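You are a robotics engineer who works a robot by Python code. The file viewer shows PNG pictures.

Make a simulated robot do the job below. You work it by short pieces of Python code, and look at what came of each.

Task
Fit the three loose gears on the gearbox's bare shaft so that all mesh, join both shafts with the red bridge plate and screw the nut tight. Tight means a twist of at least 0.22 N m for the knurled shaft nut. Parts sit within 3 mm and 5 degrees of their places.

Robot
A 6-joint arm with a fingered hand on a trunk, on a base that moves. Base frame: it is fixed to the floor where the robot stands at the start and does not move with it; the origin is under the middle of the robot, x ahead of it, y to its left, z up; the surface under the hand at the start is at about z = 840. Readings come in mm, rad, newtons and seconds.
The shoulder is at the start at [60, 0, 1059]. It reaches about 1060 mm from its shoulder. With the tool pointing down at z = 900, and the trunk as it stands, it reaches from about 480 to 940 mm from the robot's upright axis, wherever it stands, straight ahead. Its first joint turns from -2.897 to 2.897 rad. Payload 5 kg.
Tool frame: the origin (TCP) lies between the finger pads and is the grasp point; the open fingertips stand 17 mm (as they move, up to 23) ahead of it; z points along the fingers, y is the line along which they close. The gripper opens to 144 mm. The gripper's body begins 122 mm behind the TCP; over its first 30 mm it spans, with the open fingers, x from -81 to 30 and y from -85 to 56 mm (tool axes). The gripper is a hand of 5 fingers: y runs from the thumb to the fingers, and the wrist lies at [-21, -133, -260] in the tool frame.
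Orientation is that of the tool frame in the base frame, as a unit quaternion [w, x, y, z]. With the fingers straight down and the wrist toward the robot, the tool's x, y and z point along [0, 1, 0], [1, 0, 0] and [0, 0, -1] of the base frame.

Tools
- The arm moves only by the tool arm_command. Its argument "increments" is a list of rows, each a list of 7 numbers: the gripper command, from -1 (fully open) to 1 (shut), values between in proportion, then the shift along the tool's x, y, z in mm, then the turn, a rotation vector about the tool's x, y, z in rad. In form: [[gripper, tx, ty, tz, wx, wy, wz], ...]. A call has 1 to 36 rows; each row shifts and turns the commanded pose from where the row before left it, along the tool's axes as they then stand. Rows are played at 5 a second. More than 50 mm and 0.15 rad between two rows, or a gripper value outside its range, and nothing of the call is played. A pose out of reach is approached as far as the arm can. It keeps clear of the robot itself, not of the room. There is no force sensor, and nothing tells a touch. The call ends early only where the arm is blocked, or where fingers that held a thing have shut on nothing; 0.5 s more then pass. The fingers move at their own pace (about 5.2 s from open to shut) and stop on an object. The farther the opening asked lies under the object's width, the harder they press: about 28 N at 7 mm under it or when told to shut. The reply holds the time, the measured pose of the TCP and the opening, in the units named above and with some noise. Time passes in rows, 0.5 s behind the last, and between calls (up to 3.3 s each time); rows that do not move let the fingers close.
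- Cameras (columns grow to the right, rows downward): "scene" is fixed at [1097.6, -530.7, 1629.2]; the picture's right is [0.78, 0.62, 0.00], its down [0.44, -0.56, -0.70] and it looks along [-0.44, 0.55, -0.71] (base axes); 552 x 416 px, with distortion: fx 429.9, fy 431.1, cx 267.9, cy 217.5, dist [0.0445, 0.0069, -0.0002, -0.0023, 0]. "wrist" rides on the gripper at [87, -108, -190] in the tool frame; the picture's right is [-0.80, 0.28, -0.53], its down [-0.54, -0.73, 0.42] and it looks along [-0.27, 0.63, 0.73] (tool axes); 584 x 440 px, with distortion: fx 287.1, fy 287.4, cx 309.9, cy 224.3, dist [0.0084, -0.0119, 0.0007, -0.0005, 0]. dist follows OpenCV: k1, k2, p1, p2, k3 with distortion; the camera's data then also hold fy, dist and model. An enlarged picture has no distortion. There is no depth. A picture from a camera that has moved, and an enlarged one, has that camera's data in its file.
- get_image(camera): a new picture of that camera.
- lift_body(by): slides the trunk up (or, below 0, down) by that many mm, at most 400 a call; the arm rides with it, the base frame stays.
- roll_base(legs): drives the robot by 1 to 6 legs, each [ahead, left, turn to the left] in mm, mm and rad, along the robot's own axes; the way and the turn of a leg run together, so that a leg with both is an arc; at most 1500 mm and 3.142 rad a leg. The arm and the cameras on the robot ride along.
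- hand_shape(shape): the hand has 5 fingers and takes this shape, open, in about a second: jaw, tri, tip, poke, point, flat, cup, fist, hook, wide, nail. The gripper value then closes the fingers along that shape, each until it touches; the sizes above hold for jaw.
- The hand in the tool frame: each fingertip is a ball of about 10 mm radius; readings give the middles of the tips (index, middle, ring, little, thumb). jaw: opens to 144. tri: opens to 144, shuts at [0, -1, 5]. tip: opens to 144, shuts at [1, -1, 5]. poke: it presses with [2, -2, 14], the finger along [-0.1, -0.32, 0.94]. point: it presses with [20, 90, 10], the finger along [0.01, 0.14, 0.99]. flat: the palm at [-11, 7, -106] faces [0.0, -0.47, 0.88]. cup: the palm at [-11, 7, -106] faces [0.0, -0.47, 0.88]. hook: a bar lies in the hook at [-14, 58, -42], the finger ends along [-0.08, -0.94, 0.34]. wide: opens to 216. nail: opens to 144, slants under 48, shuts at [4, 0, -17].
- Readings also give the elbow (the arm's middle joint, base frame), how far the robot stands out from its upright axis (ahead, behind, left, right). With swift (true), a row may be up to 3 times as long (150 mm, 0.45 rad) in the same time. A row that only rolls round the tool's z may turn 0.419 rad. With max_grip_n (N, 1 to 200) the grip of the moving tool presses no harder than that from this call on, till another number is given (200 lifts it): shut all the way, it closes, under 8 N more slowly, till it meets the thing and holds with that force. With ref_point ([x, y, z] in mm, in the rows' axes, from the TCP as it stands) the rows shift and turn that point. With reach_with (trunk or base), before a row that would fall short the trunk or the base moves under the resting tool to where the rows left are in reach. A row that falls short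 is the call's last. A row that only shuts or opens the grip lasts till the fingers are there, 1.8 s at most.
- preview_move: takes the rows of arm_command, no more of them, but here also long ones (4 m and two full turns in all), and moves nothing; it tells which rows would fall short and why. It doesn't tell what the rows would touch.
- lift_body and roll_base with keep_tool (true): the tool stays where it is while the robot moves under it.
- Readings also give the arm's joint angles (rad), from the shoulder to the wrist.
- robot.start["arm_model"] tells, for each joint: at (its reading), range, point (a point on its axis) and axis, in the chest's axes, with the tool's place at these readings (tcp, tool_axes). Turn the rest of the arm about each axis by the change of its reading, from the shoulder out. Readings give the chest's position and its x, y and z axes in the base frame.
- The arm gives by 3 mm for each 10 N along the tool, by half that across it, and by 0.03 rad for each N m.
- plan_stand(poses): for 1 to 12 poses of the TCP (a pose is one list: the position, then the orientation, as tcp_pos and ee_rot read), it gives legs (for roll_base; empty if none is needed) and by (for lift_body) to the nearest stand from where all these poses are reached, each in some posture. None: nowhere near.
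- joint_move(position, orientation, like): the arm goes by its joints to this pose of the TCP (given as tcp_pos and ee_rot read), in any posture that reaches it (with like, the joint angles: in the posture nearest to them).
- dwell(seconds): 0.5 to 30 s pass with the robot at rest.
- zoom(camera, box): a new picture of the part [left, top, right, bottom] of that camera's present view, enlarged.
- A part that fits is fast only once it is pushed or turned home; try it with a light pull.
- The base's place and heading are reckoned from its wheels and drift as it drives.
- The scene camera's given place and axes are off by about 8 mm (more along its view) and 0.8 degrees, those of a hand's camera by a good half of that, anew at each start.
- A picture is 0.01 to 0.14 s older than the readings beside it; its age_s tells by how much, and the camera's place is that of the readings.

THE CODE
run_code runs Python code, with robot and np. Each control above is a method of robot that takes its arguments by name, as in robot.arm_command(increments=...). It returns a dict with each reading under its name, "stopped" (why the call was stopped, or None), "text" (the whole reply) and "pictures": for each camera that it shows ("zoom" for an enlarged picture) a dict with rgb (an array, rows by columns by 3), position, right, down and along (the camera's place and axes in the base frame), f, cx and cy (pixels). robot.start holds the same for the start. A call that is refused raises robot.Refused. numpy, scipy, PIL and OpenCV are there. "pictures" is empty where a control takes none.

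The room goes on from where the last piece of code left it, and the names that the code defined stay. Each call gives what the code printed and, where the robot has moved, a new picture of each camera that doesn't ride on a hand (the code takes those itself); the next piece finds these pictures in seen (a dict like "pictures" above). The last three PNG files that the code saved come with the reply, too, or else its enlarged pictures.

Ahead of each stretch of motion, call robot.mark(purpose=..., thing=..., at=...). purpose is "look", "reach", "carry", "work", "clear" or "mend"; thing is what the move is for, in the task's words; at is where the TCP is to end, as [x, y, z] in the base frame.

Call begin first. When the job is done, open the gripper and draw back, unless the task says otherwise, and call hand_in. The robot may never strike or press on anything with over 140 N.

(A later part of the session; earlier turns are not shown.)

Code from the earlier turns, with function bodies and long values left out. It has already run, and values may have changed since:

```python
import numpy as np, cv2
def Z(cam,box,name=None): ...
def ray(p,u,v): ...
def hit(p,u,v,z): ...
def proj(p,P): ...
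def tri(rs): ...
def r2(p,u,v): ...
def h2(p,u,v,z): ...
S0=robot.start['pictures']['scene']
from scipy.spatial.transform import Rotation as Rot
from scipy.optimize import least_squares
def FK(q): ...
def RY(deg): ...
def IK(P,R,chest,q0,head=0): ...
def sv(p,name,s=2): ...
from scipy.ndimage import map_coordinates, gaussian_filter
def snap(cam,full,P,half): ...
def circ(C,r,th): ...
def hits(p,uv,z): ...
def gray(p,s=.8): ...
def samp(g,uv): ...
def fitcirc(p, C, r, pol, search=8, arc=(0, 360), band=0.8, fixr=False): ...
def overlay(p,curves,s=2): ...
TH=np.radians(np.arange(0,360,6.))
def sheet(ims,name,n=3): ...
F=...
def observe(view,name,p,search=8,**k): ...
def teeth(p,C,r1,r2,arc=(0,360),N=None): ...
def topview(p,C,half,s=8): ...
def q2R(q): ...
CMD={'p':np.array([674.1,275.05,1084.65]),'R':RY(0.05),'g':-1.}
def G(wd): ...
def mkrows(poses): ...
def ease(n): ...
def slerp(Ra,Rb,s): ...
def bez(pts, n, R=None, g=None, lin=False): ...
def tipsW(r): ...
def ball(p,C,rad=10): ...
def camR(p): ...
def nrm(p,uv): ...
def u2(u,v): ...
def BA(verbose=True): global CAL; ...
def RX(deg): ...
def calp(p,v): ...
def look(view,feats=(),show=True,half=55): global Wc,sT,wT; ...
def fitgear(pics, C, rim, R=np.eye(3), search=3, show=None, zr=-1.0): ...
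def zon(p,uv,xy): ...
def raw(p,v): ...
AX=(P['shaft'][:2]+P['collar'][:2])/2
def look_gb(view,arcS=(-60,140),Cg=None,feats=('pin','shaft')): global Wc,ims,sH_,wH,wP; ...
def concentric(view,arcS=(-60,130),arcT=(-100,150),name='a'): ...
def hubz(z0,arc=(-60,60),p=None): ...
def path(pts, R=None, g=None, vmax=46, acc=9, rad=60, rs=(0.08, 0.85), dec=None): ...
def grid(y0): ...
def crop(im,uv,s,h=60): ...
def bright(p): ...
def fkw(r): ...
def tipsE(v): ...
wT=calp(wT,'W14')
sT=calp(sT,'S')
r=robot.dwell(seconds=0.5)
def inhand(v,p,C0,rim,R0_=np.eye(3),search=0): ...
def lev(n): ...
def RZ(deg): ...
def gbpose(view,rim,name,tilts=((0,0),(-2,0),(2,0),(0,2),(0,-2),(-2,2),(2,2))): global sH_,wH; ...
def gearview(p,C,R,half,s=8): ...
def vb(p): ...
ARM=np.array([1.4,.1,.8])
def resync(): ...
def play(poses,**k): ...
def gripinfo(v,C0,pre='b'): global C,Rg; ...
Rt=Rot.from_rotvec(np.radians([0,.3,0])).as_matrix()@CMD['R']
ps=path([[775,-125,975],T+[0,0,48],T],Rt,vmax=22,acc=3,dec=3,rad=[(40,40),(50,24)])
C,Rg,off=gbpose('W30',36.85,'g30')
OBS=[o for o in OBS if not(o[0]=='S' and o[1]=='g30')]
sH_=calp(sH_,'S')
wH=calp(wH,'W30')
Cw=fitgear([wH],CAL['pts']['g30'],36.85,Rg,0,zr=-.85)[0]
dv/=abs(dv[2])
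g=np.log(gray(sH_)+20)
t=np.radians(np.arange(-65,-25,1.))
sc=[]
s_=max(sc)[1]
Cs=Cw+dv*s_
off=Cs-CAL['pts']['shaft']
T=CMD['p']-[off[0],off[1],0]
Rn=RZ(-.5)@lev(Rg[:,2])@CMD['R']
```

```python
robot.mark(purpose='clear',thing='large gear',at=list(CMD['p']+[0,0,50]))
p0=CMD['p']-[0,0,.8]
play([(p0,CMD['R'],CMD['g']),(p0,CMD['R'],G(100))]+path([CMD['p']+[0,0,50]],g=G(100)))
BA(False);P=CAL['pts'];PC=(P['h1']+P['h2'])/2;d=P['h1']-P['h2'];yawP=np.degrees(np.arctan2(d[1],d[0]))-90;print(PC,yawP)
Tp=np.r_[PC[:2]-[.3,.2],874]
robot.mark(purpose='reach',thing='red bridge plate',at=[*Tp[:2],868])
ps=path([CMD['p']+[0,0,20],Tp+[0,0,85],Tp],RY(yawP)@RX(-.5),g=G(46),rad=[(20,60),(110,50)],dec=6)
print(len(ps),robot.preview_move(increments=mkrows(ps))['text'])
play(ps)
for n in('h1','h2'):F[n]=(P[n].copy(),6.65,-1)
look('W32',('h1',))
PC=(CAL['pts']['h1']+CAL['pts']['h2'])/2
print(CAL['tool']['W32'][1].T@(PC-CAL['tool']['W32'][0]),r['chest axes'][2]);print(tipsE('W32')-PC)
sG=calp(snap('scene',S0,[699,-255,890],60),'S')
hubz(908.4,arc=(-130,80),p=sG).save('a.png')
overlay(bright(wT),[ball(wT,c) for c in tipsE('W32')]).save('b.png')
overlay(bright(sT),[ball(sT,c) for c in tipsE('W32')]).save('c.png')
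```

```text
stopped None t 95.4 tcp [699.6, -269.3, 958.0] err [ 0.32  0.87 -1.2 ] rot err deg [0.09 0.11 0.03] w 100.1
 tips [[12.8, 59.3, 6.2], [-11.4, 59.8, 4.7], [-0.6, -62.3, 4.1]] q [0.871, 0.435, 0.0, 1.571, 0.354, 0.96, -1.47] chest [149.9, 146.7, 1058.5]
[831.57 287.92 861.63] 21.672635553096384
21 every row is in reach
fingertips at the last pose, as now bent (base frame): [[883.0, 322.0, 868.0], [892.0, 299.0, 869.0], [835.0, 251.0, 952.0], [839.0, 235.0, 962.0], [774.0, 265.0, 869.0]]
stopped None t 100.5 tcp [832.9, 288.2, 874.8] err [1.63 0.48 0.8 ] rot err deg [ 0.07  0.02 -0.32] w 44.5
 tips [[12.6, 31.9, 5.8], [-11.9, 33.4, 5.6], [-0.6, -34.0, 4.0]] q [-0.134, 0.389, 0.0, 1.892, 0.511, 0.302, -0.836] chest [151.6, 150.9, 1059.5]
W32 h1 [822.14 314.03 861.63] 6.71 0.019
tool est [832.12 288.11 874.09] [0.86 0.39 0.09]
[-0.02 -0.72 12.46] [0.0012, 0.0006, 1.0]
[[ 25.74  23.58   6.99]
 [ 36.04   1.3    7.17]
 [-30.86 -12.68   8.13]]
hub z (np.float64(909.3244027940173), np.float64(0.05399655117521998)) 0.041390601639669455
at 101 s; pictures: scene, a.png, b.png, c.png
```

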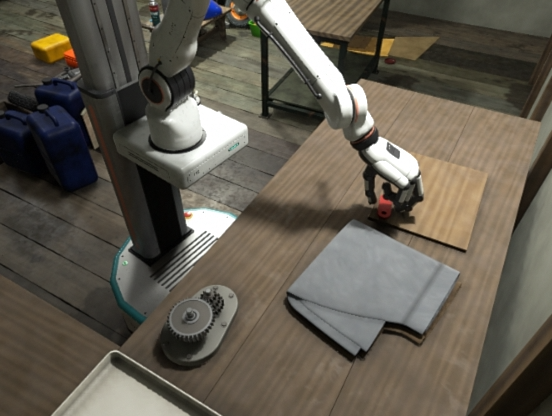

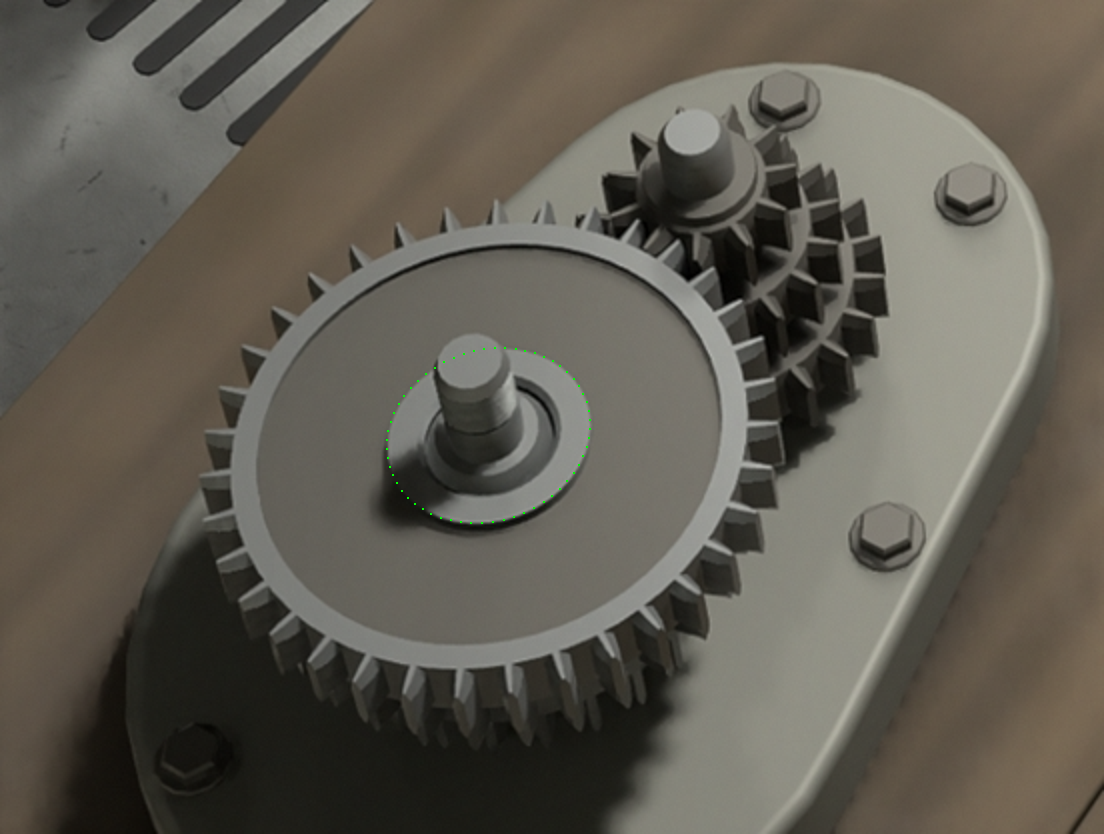

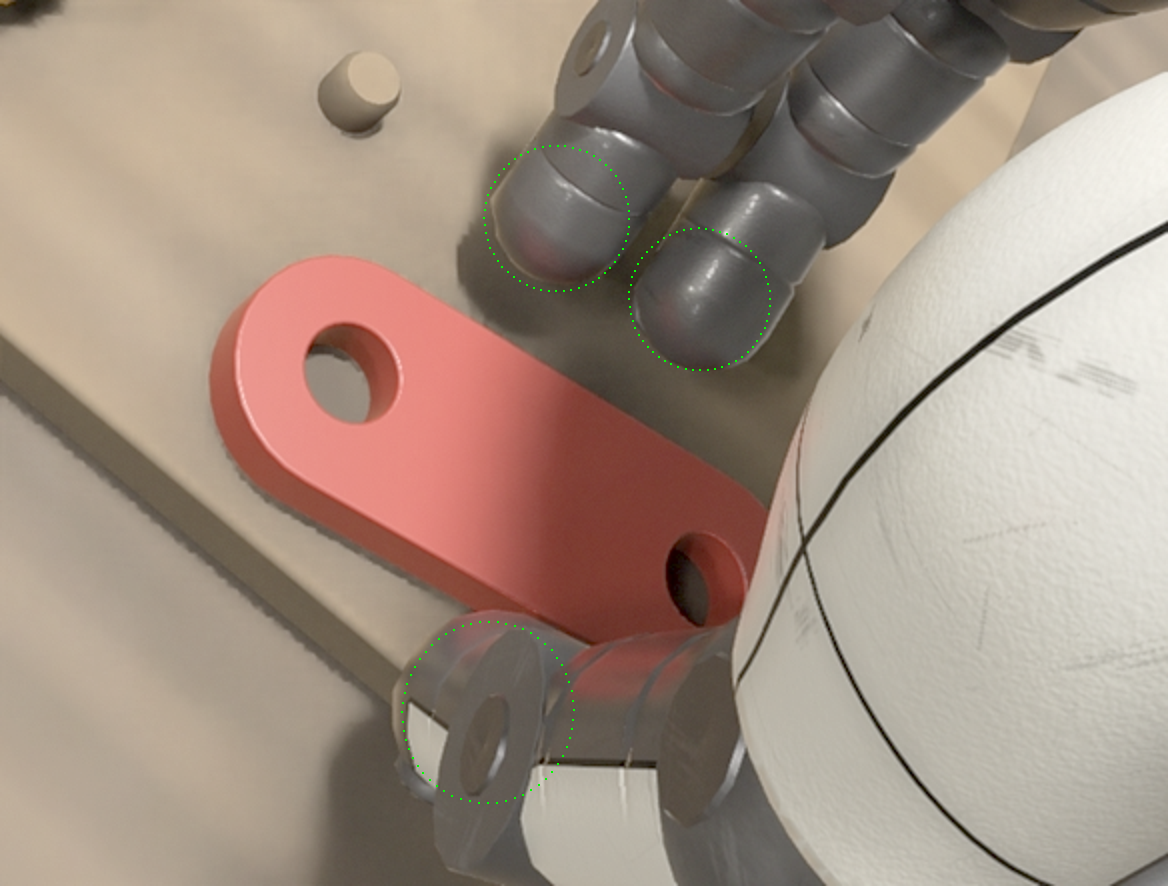

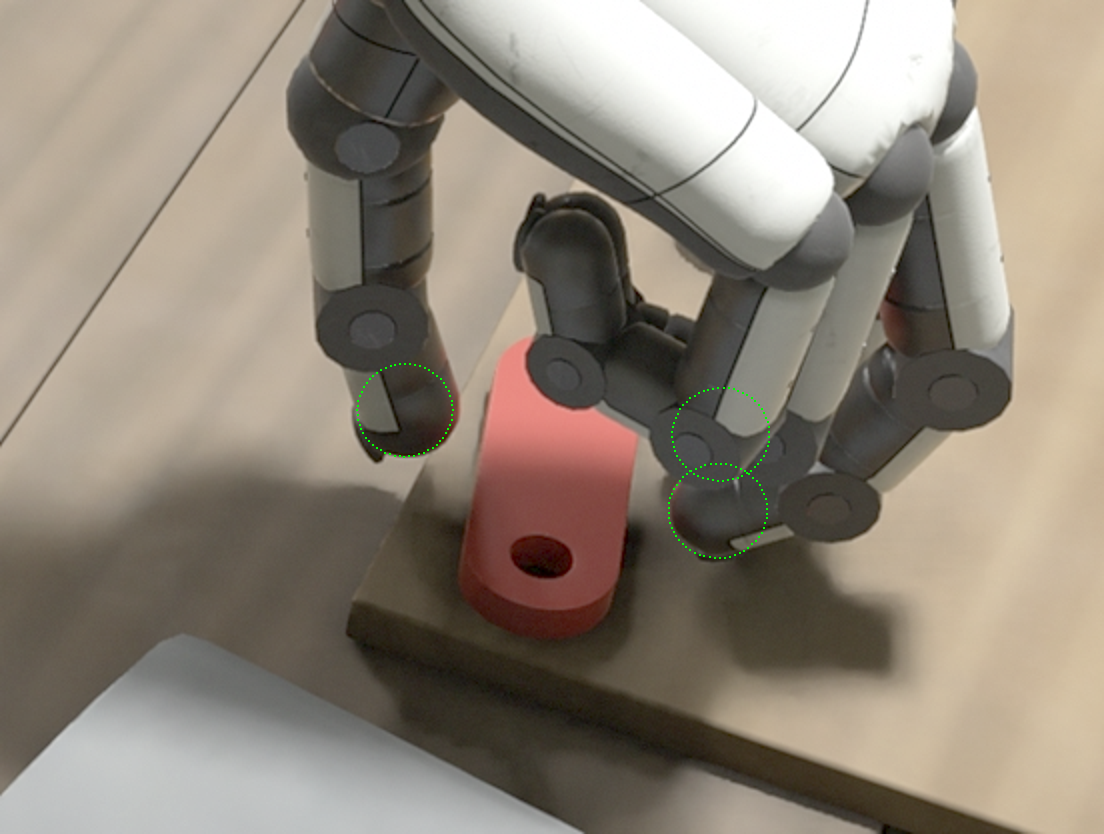

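```python
observe('W32','h2',wT,2);wP0=wT
ty=CMD['R'][:,1]*[1,1,0]
ps=bez([CMD['p']-1.6*ty-[0,0,5.9]],3,g=G(40))
ps+=[(ps[-1][0],ps[-1][1],G(12))]*3
play(ps,max_grip_n=12)
def stadium(C,R,z,off=16.):
    t=np.radians(np.arange(0,180,8.));a=np.stack([off*np.cos(t),28.75+off*np.sin(t),z+0*t],1);y=np.arange(28.75,-28.75,-2.5);b=np.stack([-off+0*y,y,z+0*y],1)
    h=np.r_[a,b];return C+np.r_[h,h*[-1,-1,1]]@R.T
def platecurves(C,R): return [stadium(C,R,0,15.8),stadium(C,R,-9)]+[C+circ([0,y,0],6.65,TH)@R.T for y in(28.75,-28.75)]
look('W33')
print(fkw(r)[0]-CMD['p'],r['chest axes'][2])
overlay(bright(wT),platecurves(PC,RZ(yawP))).save('b.png');overlay(bright(sT),platecurves(PC,RZ(yawP)),3).save('c.png')
overlay(bright(calp(wP0,'W32')),platecurves(PC,RZ(yawP))).save('a.png')
```

```text
W32 h2 [842.   261.42 861.63] 6.44 0.048
stopped None t 102.9 tcp [831.8, 287.8, 868.6] err [2.02 0.67 0.5 ] rot err deg [-0.03  0.08 -0.07] w 27.5
 tips [[11.9, 23.1, 6.2], [-13.2, 22.9, 5.9], [0.5, -24.8, 4.8]] q [-0.133, 0.394, 0.0, 1.897, 0.545, 0.291, -0.867] chest [151.6, 150.9, 1059.5]
tool est [830.6  287.3  868.59] [0.82 0.17 0.49]
[1.86 1.25 2.79] [0.0012, 0.0007, 1.0]
at 103 s; pictures: scene, b.png, c.png, a.png
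```

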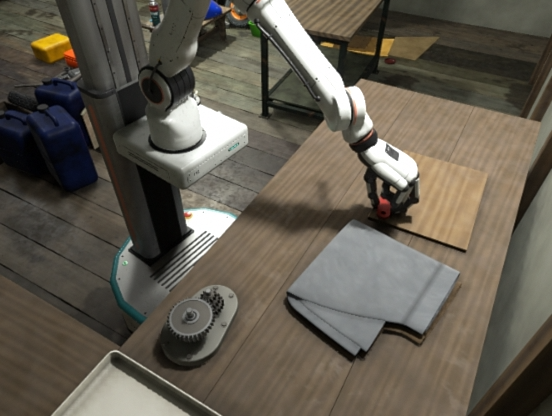

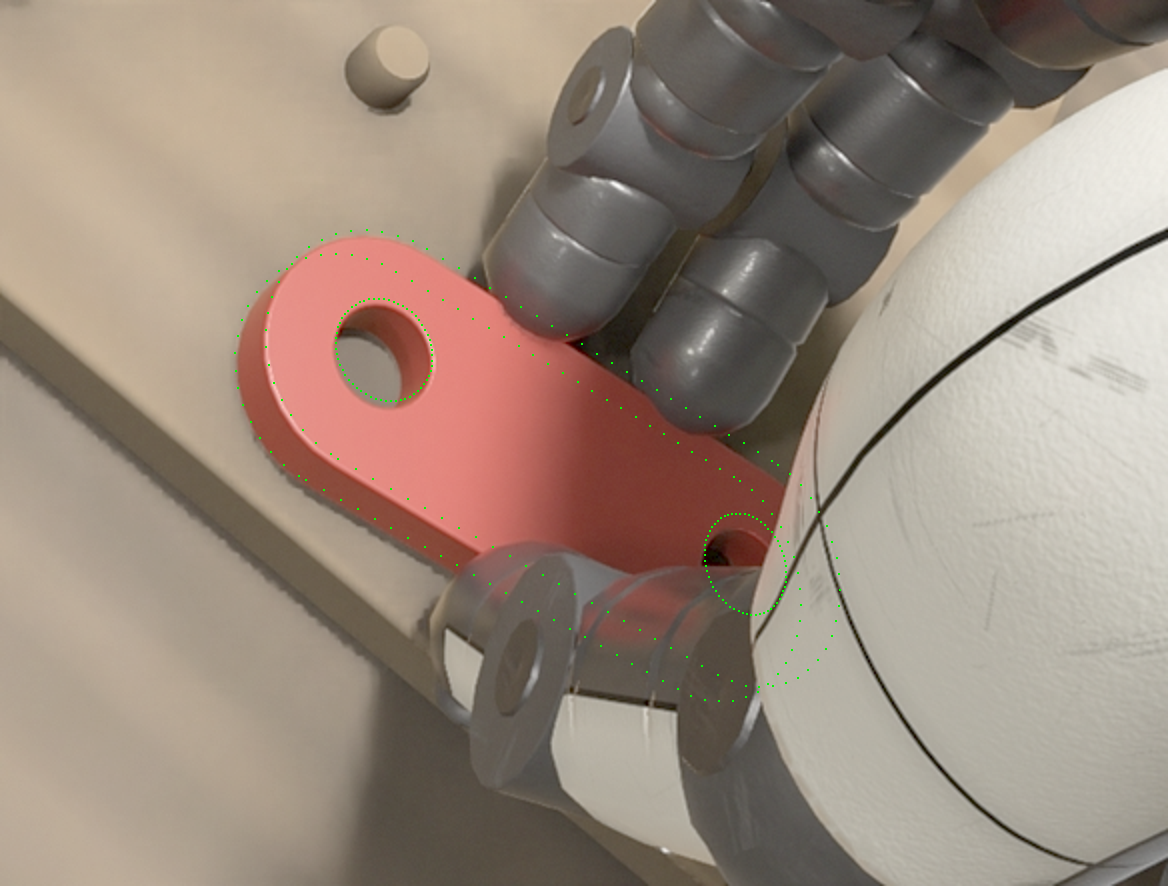

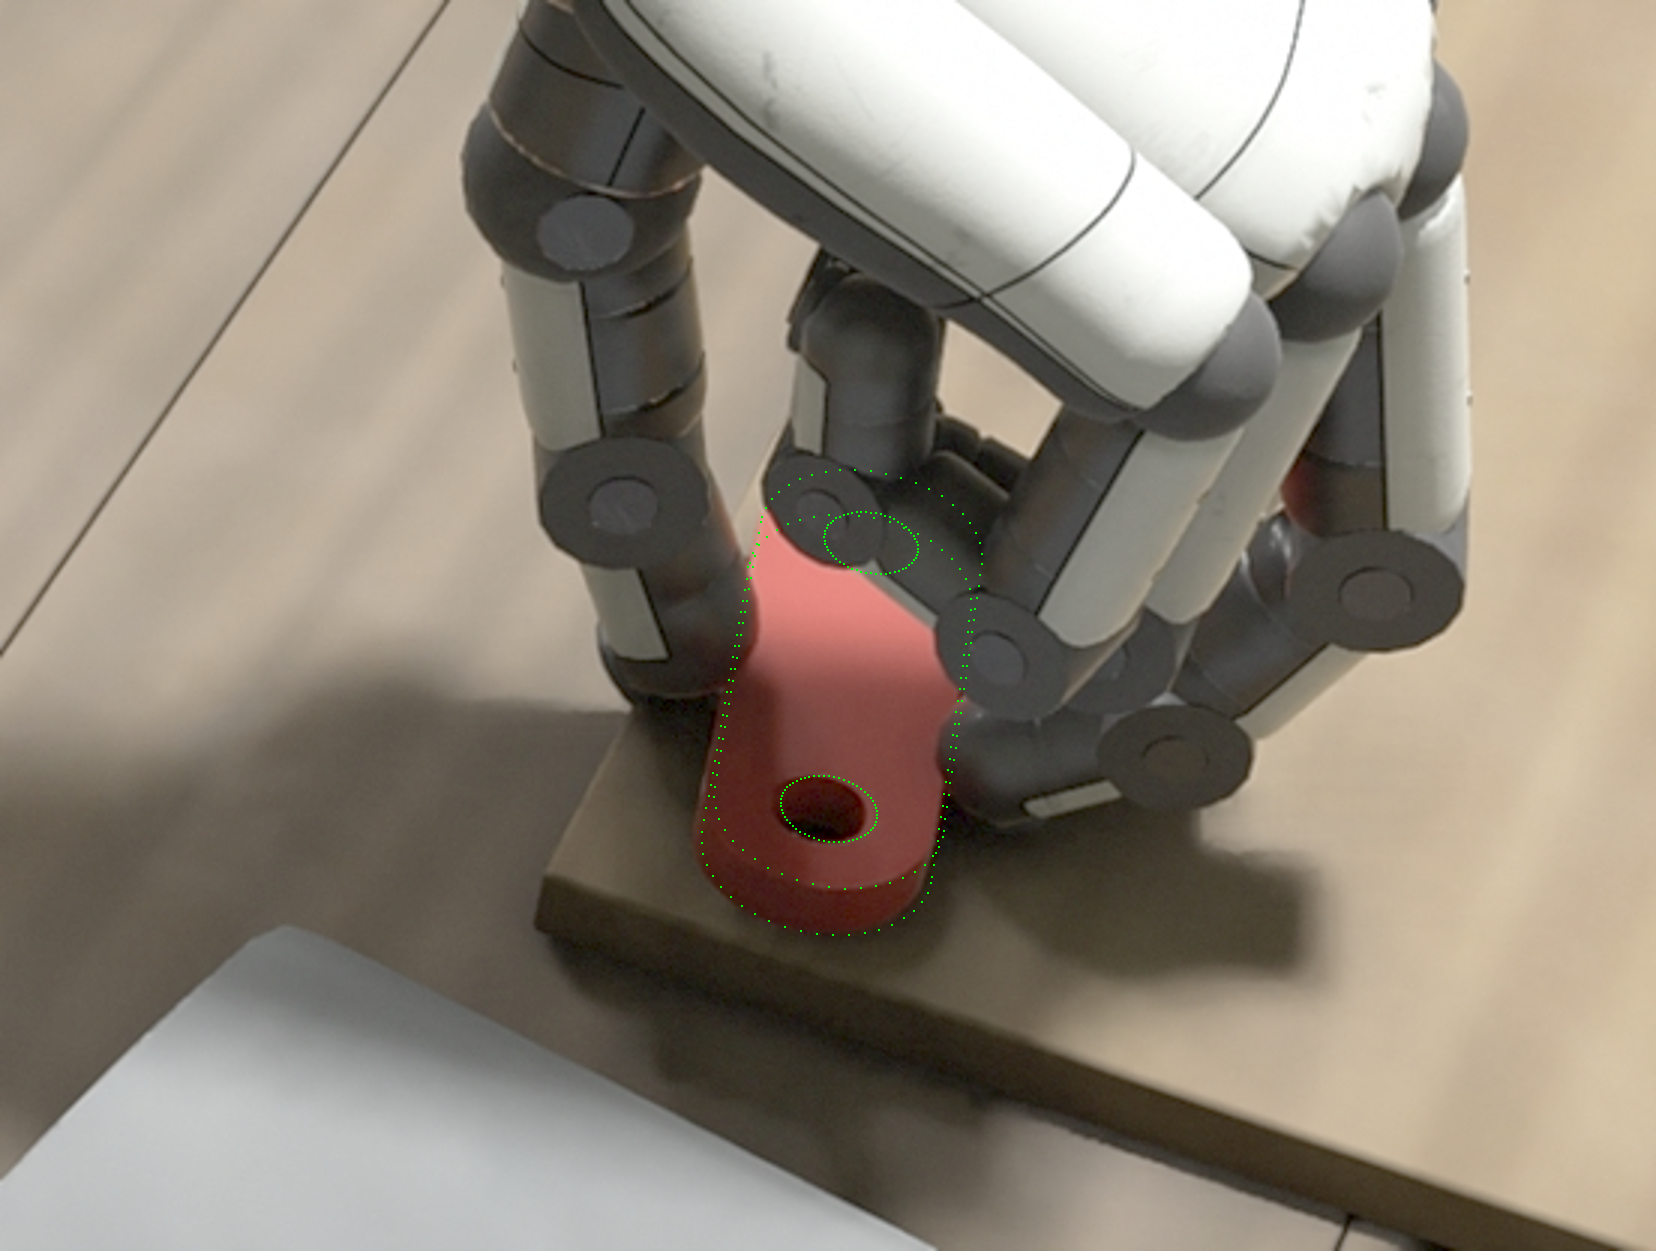

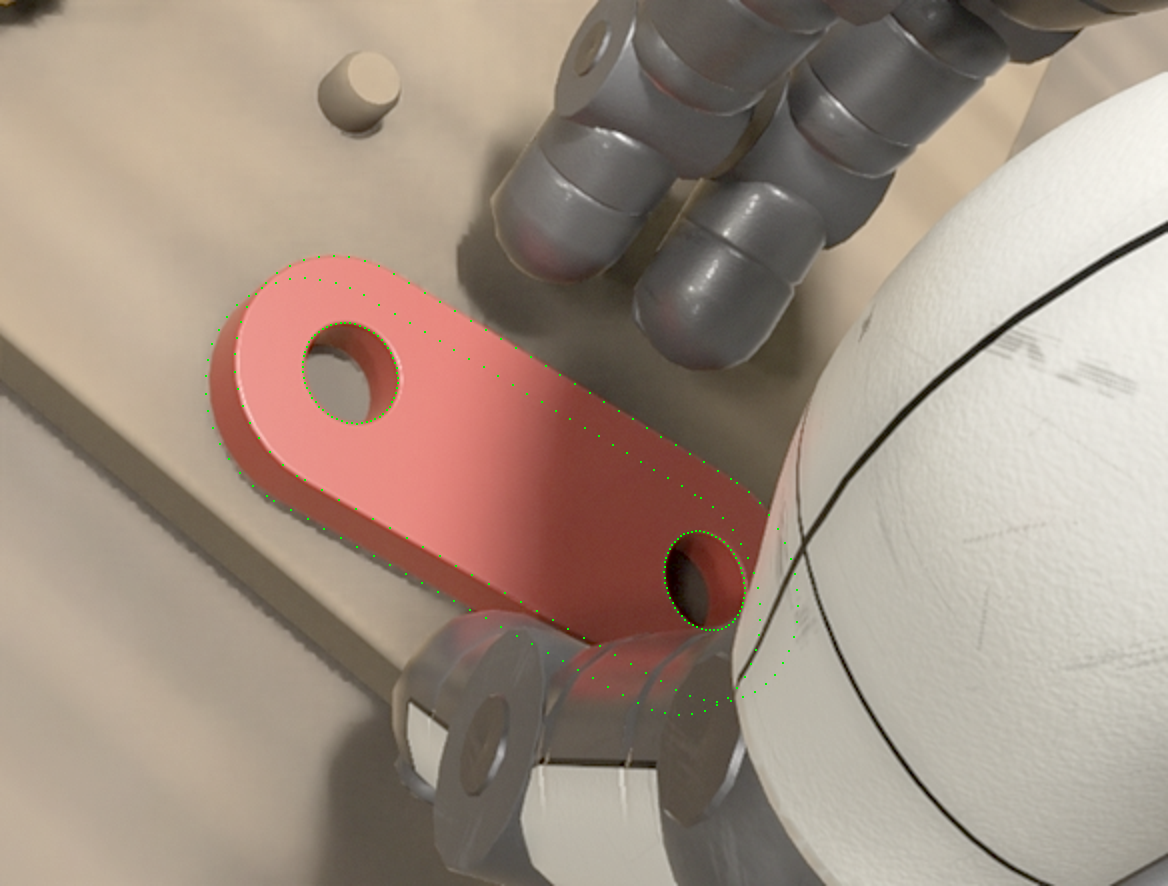

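```python
OBS=[o for o in OBS if not(o[0]=='W32' and o[1]=='h2')]
def platemodel():
    t=np.radians(np.arange(0,180,4.));a=np.stack([np.cos(t),np.sin(t),0*t],1);y=np.arange(28.75,-28.75,-1.)
    Pm=np.r_[a*15.85+[0,28.75,0],np.stack([-15.85+0*y,y,0*y],1)];Nm=np.r_[a,np.tile([-1.,0,0],(len(y),1))]
    t=np.radians(np.arange(0,360,6.));a=np.stack([np.cos(t),np.sin(t),0*t],1);Pm=np.r_[Pm,a*6.65+[0,28.75,0]];Nm=np.r_[Nm,-a]
    return np.r_[Pm,Pm*[-1,-1,1]],np.r_[Nm,Nm*[-1,-1,1]]
def red(c): return (c[...,0]>1.7*c[...,1])&(c[...,0]>22)
def fitmodel(pics,C,R,model,inside,bands=(2.5,1.5,1,.6,.6),show=None,wt=0.):
    Pm,Nm=model;C=np.array(C,float);gs=[[gaussian_filter(p['rgb'][...,k].astype(float),.7) for k in range(3)] for p in pics];Rinit=R
    for band in bands:
        E=[];ss=np.linspace(-band,band,31)
        for p,g in zip(pics,gs):
            col=lambda X:np.stack([samp(x,proj(p,C+X@R.T)) for x in g],-1)
            prof=np.stack([col(Pm+Nm*s) for s in ss],1);gr=np.linalg.norm(np.gradient(np.sqrt(prof),ss,axis=1),axis=2)
            k=gr.argmax(1);ok=(gr.max(1)>1.)&(k>2)&(k<28);gr=np.clip(gr-.6*gr.max(1,keepdims=True),0,None)*(abs(ss[None]-ss[k][:,None])<.5)+1e-9;se=(gr*ss).sum(1)/gr.sum(1)
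            uv=proj(p,C+(Pm+Nm*se[:,None])@R.T);ok&=inside(col(Pm+Nm*(se[:,None]-.7)))&(uv.min(1)>3)&(uv[:,0]<p['rgb'].shape[1]-4)&(uv[:,1]<p['rgb'].shape[0]-4)
            d=((uv[:,0:1]-p['cx'])/p['f'])*p['right']+((uv[:,1:2]-p['cy'])/p['f'])*p['down']+p['along'];E.append((p['position'],d[ok],Pm[ok],Nm[ok]))
        def res(x):
            Rn=Rot.from_rotvec(x[3:]).as_matrix()@R;e=[]
            for o,d,pm,nm in E:
                o2=Rn.T@(o-x[:3]);d2=d@Rn;X=o2+d2*((pm[:,2:3]-o2[2])/d2[:,2:3]);e.append(((X-pm)*nm).sum(1))
            return np.r_[np.concatenate(e),x[5]*.01,np.repeat(wt*Rot.from_matrix(Rn@Rinit.T).as_rotvec()[:2],20)]
        s=least_squares(res,np.r_[C,0,0,0],loss='cauchy',f_scale=max(.08,band/8),x_scale=[1,1,1,.03,.03,.03]);C=s.x[:3];R=Rot.from_rotvec(s.x[3:]).as_matrix()@R
    print('pose',C,'tilt',np.degrees([-R[1,2],R[0,2]]),'yaw',round(np.degrees(np.arctan2(R[1,0],R[0,0])),2),'res',np.median(abs(s.fun[:-41])).round(3),[len(e[1]) for e in E])
    if show:
        for p,n in zip(pics,show):overlay(bright(p),[C+Pm[::2]@R.T]).save(n+'.png')
    return C,R
PM=platemodel()
C,Rp=fitmodel([wT,sT],PC-[1,0,0],RZ(yawP-1.5),PM,red);T_,R_=CAL['tool']['W33'];hP=(R_.T@(C-T_),R_.T@Rp);print(hP[0])
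z33=Z('wrist',[250,230,370,320])
robot.mark(purpose='carry',thing='red bridge plate onto both shafts',at=[696,-241.5,925])
p0=CMD['p'].copy();play([(p0+[0,0,z],CMD['R'],CMD['g']) for z in (1.5,5,11,17,20)])
look('W34');T_,R_=CAL['tool']['W34']
C,Rp=fitmodel([wT,sT],T_+R_@hP[0],R_@hP[1],PM,red,show='bc');print(R_.T@(C-T_))
z34=Z('wrist',[250,230,370,320]);sheet([overlay(bright(z),[],1) for z in(z33,z34)],'a')
```

```text
pose [830.61 287.1  860.99] tilt [-0.18 -1.06] yaw 20.04 res 0.067 [194, 113]
[-0.19 -0.13  7.6 ]
stopped stopped in row 5: the held thing left the tool; the commanded pose is now the measured one t 104.4 tcp [830.6, 287.0, 887.5] err [ 0.82 -0.13 -0.6 ] rot err deg [-0.03  0.08 -0.07] w 17.0
 tips [[11.9, 16.5, 5.8], [-12.5, 15.6, 4.5], [-0.1, -15.1, 3.2]] q [-0.133, 0.363, 0.0, 1.89, 0.454, 0.33, -0.794] chest [151.6, 150.9, 1059.5]
cmd [830.85 287.23 888.2 ] [ 0.07 -0.2  -0.17] 0.405997662442463 25
Traceback (most recent call last):
  File "code60", line 33, in <module>
    p0=CMD['p'].copy();play([(p0+[0,0,z],CMD['R'],CMD['g']) for z in (1.5,5,11,17,20)])
                       ~~~~^^^^^^^^^^^^^^^^^^^^^^^^^^^^^^^^^^^^^^^^^^^^^^^^^^^^^^^^^^^^
  File "code50", line 5, in play
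    if rr['stopped']: resync();raise RuntimeError(rr['stopped'])
                               ^^^^^^^^^^^^^^^^^^^^^^^^^^^^^^^^^
RuntimeError: stopped in row 5: the held thing left the tool; the commanded pose is now the measured one
at 104 s; pictures: scene, 308_zoom.png
```

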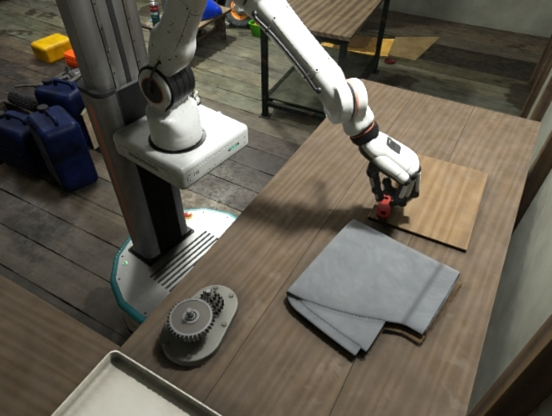

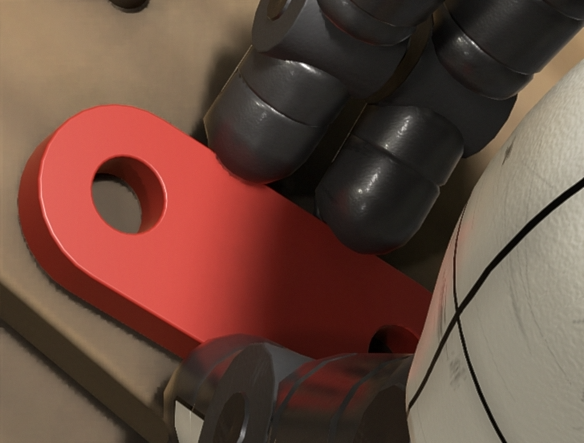

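```python
look('W34');print(r['text'])
sv(bright(wT),'a');sv(bright(sT),'b',3)
```

```text
tool est [830.5  287.07 887.97] [-0.35 -0.16 -0.23]
time_s: 104.4
tcp_pos: [830.6, 287.0, 887.5]
ee_rot: [0.002, 0.562, 0.827, 0.003]
width: 17.0
shape: tri
fingertips: [[11.9, 16.5, 5.8], [-12.5, 15.6, 4.5], [-35.0, -10.1, -80.1], [-51.7, -11.2, -89.0], [-0.1, -15.1, 3.2]]
joint angles: [-0.133, 0.363, 0.0, 1.89, 0.454, 0.33, -0.794]
elbow: [372.6, 167.4, 1374.5]
joints allow a turn about the tool's z of: [0.0, 0.0]
trunk travel left (down, up): [-468.0, 122.0]
robot x, y, heading: [148.6, 151.7, 0.006]
stands out: [758.0, 319.0, 319.0, 319.0]
chest position: [151.6, 150.9, 1059.5]
chest axes: [[1.0, 0.0024, -0.0012], [-0.0024, 1.0, -0.0007], [0.0012, 0.0007, 1.0]]
stopped in row 5: the held thing left the tool; the commanded pose is now the measured one
at 104 s; pictures: a.png, b.png
```

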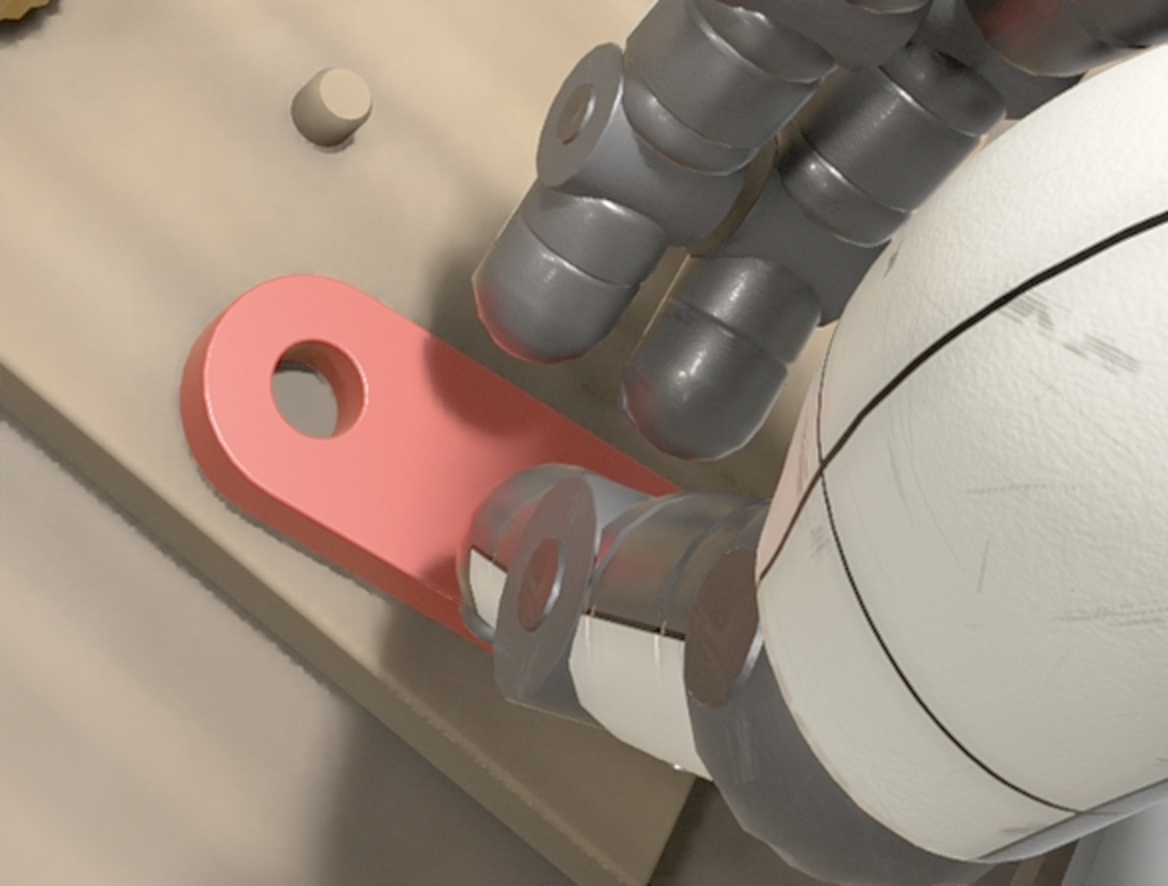

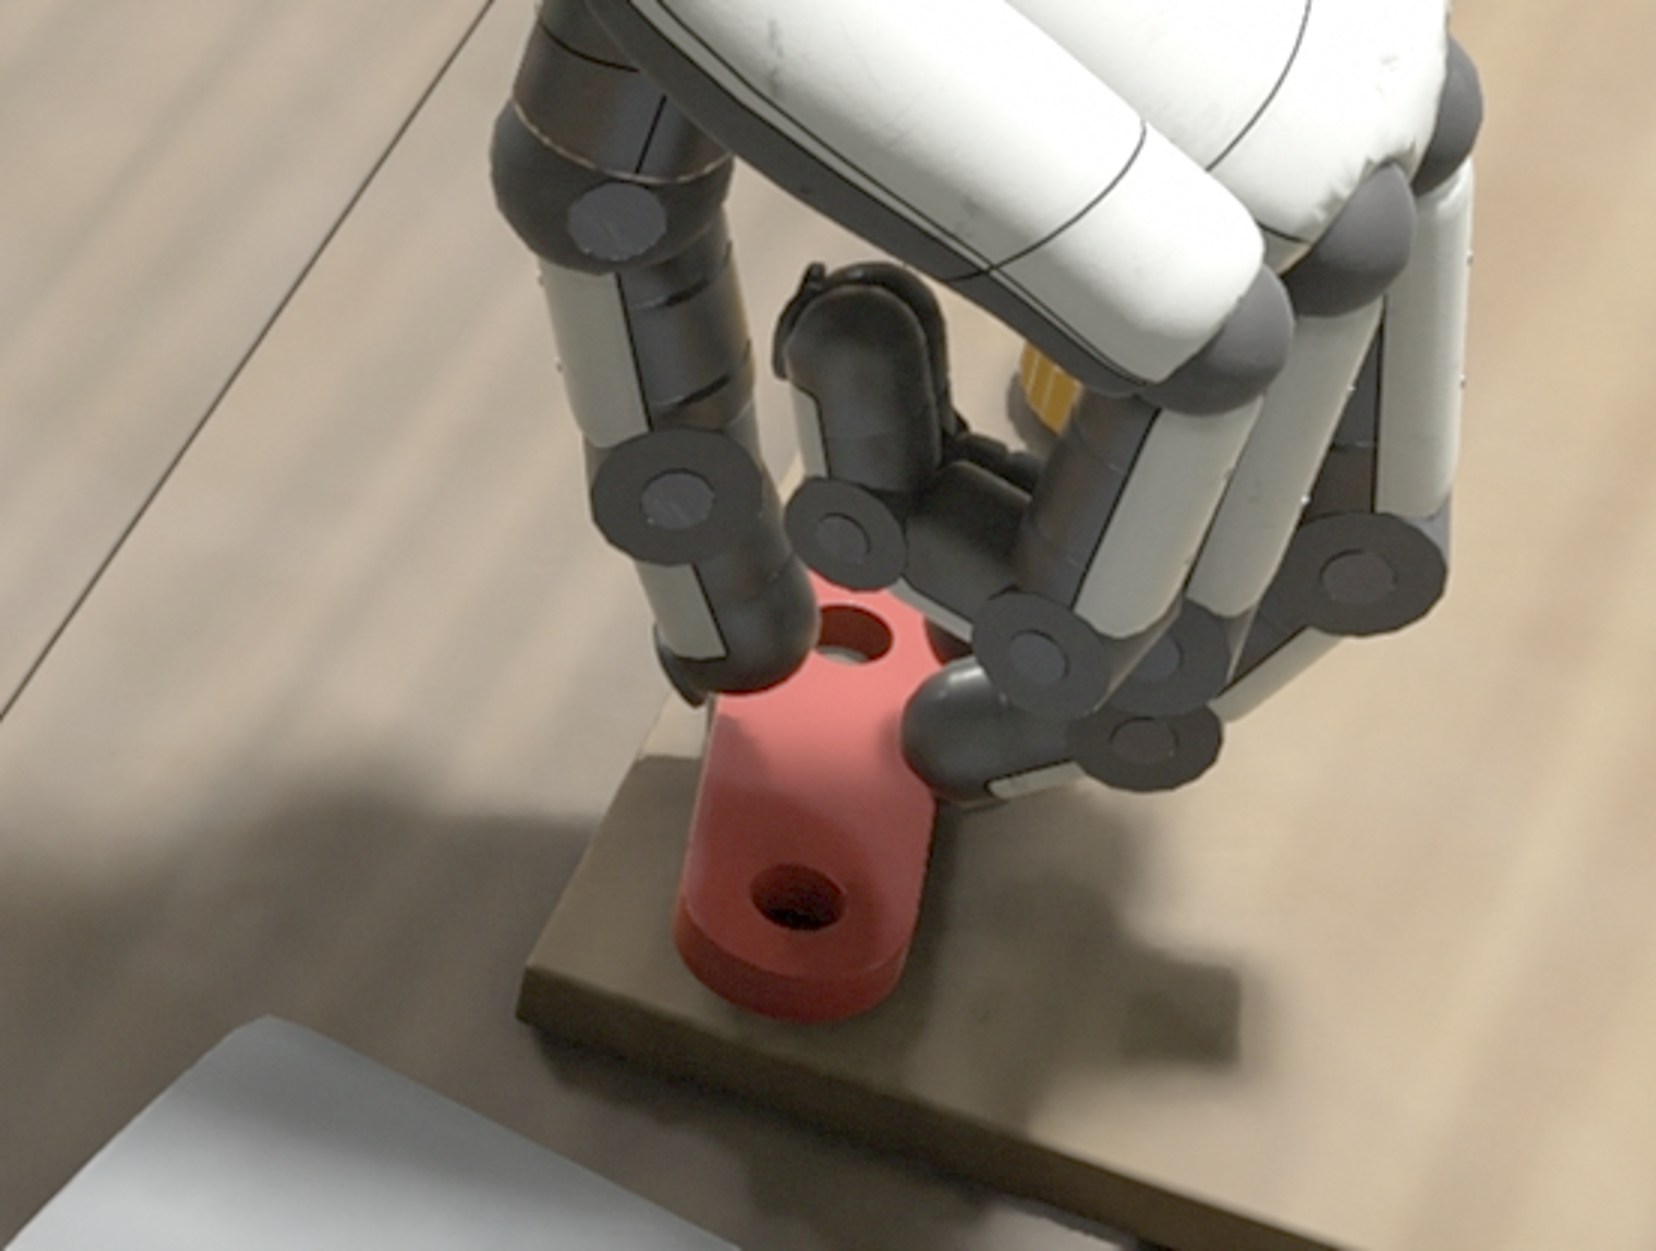

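```python
Cp_,Rp=fitmodel([wT,sT],PC-[1,0,0],RZ(20),PM,red)
robot.mark(purpose='mend',thing='red bridge plate',at=[830.5,287,850])
r=robot.hand_shape(shape='nail');print(r['text']);CMD['g']=-1
play([(CMD['p'],CMD['R'],G(42))]*3,max_grip_n=200);print(r['text'])
look('W35')
overlay(bright(wT),[ball(wT,c) for c in tipsE('W35')[[0,2]]]).save('b.png')
overlay(bright(sT),[ball(sT,c) for c in tipsE('W35')[[0,2]]],3).save('c.png')
```

```text
pose [830.22 286.99 861.91] tilt [-0.06 -0.87] yaw 20.64 res 0.055 [190, 121]
time_s: 105.3
tcp_pos: [830.5, 287.0, 887.3]
ee_rot: [0.003, 0.564, 0.826, 0.003]
width: 138.0
shape: nail
fingertips: [[1.5, 75.4, 5.2], [-12.3, -4.7, -65.4], [-35.0, -10.1, -79.0], [-51.7, -10.5, -86.9], [0.3, -81.8, 2.8]]
joint angles: [-0.133, 0.363, 0.0, 1.89, 0.454, 0.33, -0.792]
elbow: [372.6, 167.4, 1374.5]
trunk travel left (down, up): [-468.0, 122.0]
robot x, y, heading: [148.6, 151.7, 0.006]
stands out: [767.0, 319.0, 319.0, 319.0]
chest position: [151.6, 150.9, 1059.5]
chest axes: [[1.0, 0.0024, -0.0012], [-0.0024, 1.0, -0.0007], [0.0012, 0.0007, 1.0]]
stopped None t 107.9 tcp [830.5, 287.0, 887.2] err [-0.35 -0.23 -1.  ] rot err deg [-0.13  0.11  0.07] w 41.3
 tips [[3.1, 31.3, -17.0], [-12.8, -5.2, -66.7], [3.0, -31.7, -18.7]] q [-0.133, 0.363, 0.0, 1.89, 0.454, 0.33, -0.794] chest [151.6, 150.9, 1059.5]
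time_s: 107.9
tcp_pos: [830.5, 287.0, 887.2]
ee_rot: [0.003, 0.563, 0.827, 0.003]
width: 41.3
shape: nail
fingertips: [[3.1, 31.3, -17.0], [-12.8, -5.2, -66.7], [-35.0, -10.1, -79.0], [-52.6, -11.9, -87.7], [3.0, -31.7, -18.7]]
joint angles: [-0.133, 0.363, 0.0, 1.89, 0.454, 0.33, -0.794]
elbow: [372.6, 167.4, 1374.5]
joints allow a turn about the tool's z of: [0.0, 0.0]
trunk travel left (down, up): [-468.0, 122.0]
robot x, y, heading: [148.6, 151.7, 0.006]
stands out: [765.0, 319.0, 319.0, 319.0]
chest position: [151.6, 150.9, 1059.5]
chest axes: [[1.0, 0.0024, -0.0012], [-0.0024, 1.0, -0.0007], [0.0012, 0.0007, 1.0]]
tool est [830.46 287.06 887.81] [-0.39 -0.17 -0.39]
at 108 s; pictures: scene, b.png, c.png
```

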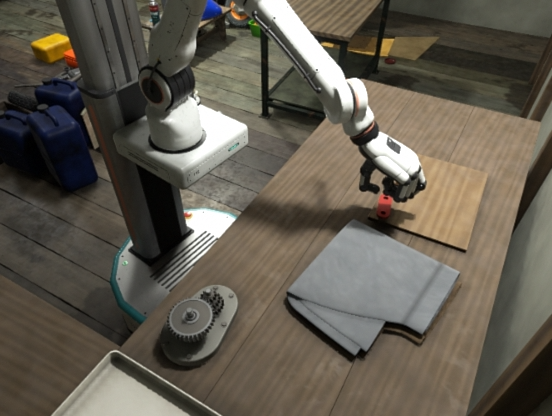

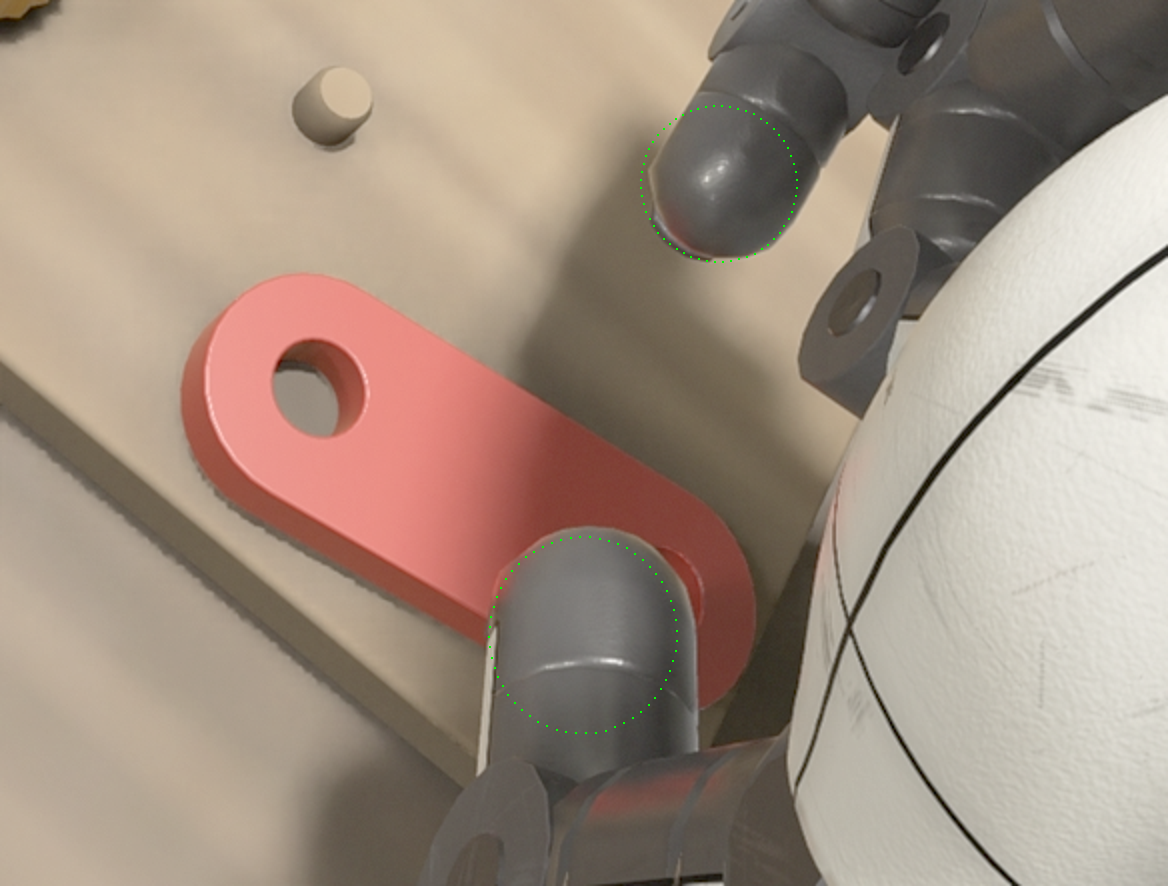

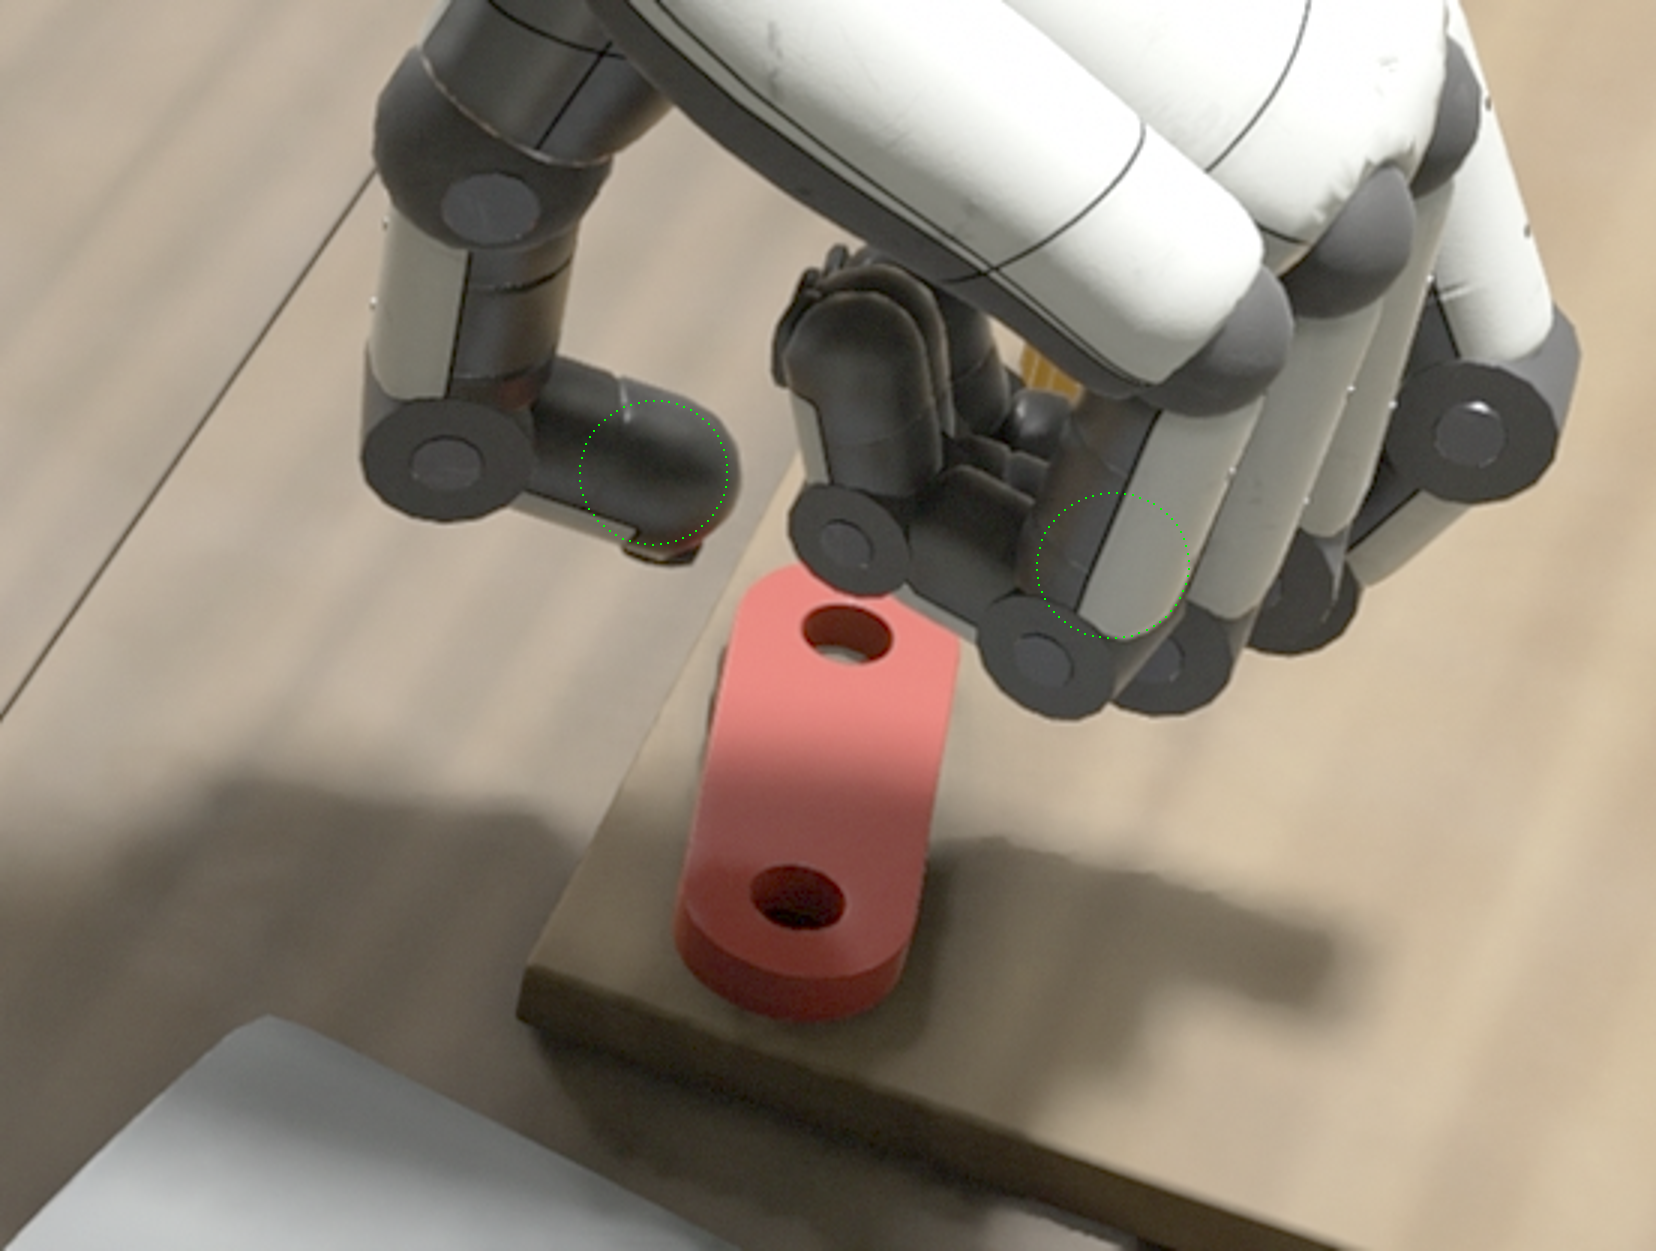

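```python
sN=calp(snap('scene',S0,tipsE('W35')[2],10),'S');T_,R_=CAL['tool']['W35'];c=tipsE('W35')[2]
a=crop(overlay(vb(sN),[c+np.outer(np.arange(0,14,1.),v) for v in(R_[:,0],R_[:,1],R_[:,2])]+[circ(c-[0,0,11],11,TH)],6),proj(sN,c)[0],6)
sheet([a,overlay(vb(snap('wrist',Wc,tipsE('W35')[0],12)),[],2)],'a')
Rn=RY(20.6)
T=np.r_[Cp_[:2],846.8]-Rn@[3.8,0,0]+[.2,0,0]
play(bez([T+[0,0,25],T],8))
look('W36');print(fkw(r)[0]-CMD['p'],r['chest axes'][2])
C,Rp=fitmodel([wT,sT],Cp_,RZ(20.6),PM,red);T_,R_=CAL['tool']['W36'];print(R_.T@(C-T_),tipsE('W36')-C)
sv(bright(wT),'b');sv(bright(sT),'c',3)
```

```text
stopped None t 110.0 tcp [831.6, 282.4, 845.9] err [-0.16 -1.03 -0.9 ] rot err deg [-0.13  0.11  0.07] w 40.9
 tips [[2.8, 31.9, -17.3], [-12.8, -5.2, -66.7], [2.0, -33.3, -18.2]] q [-0.126, 0.431, 0.0, 1.909, 0.693, 0.251, -1.005] chest [151.6, 150.9, 1059.5]
tool est [831.27 282.79 846.2 ] [-0.49 -0.64 -0.6 ]
[-0.63  1.05  1.28] [0.0012, 0.0007, 1.0]
pose [830.29 286.7  861.62] tilt [ 0.06 -0.62] yaw 20.6 res 0.069 [246, 109]
[  4.     0.66 -15.41] [[ 29.51  10.27   2.17]
 [  0.23 -17.94  51.24]
 [-30.91 -14.25   2.48]]
at 110 s; pictures: scene, b.png, c.png
```

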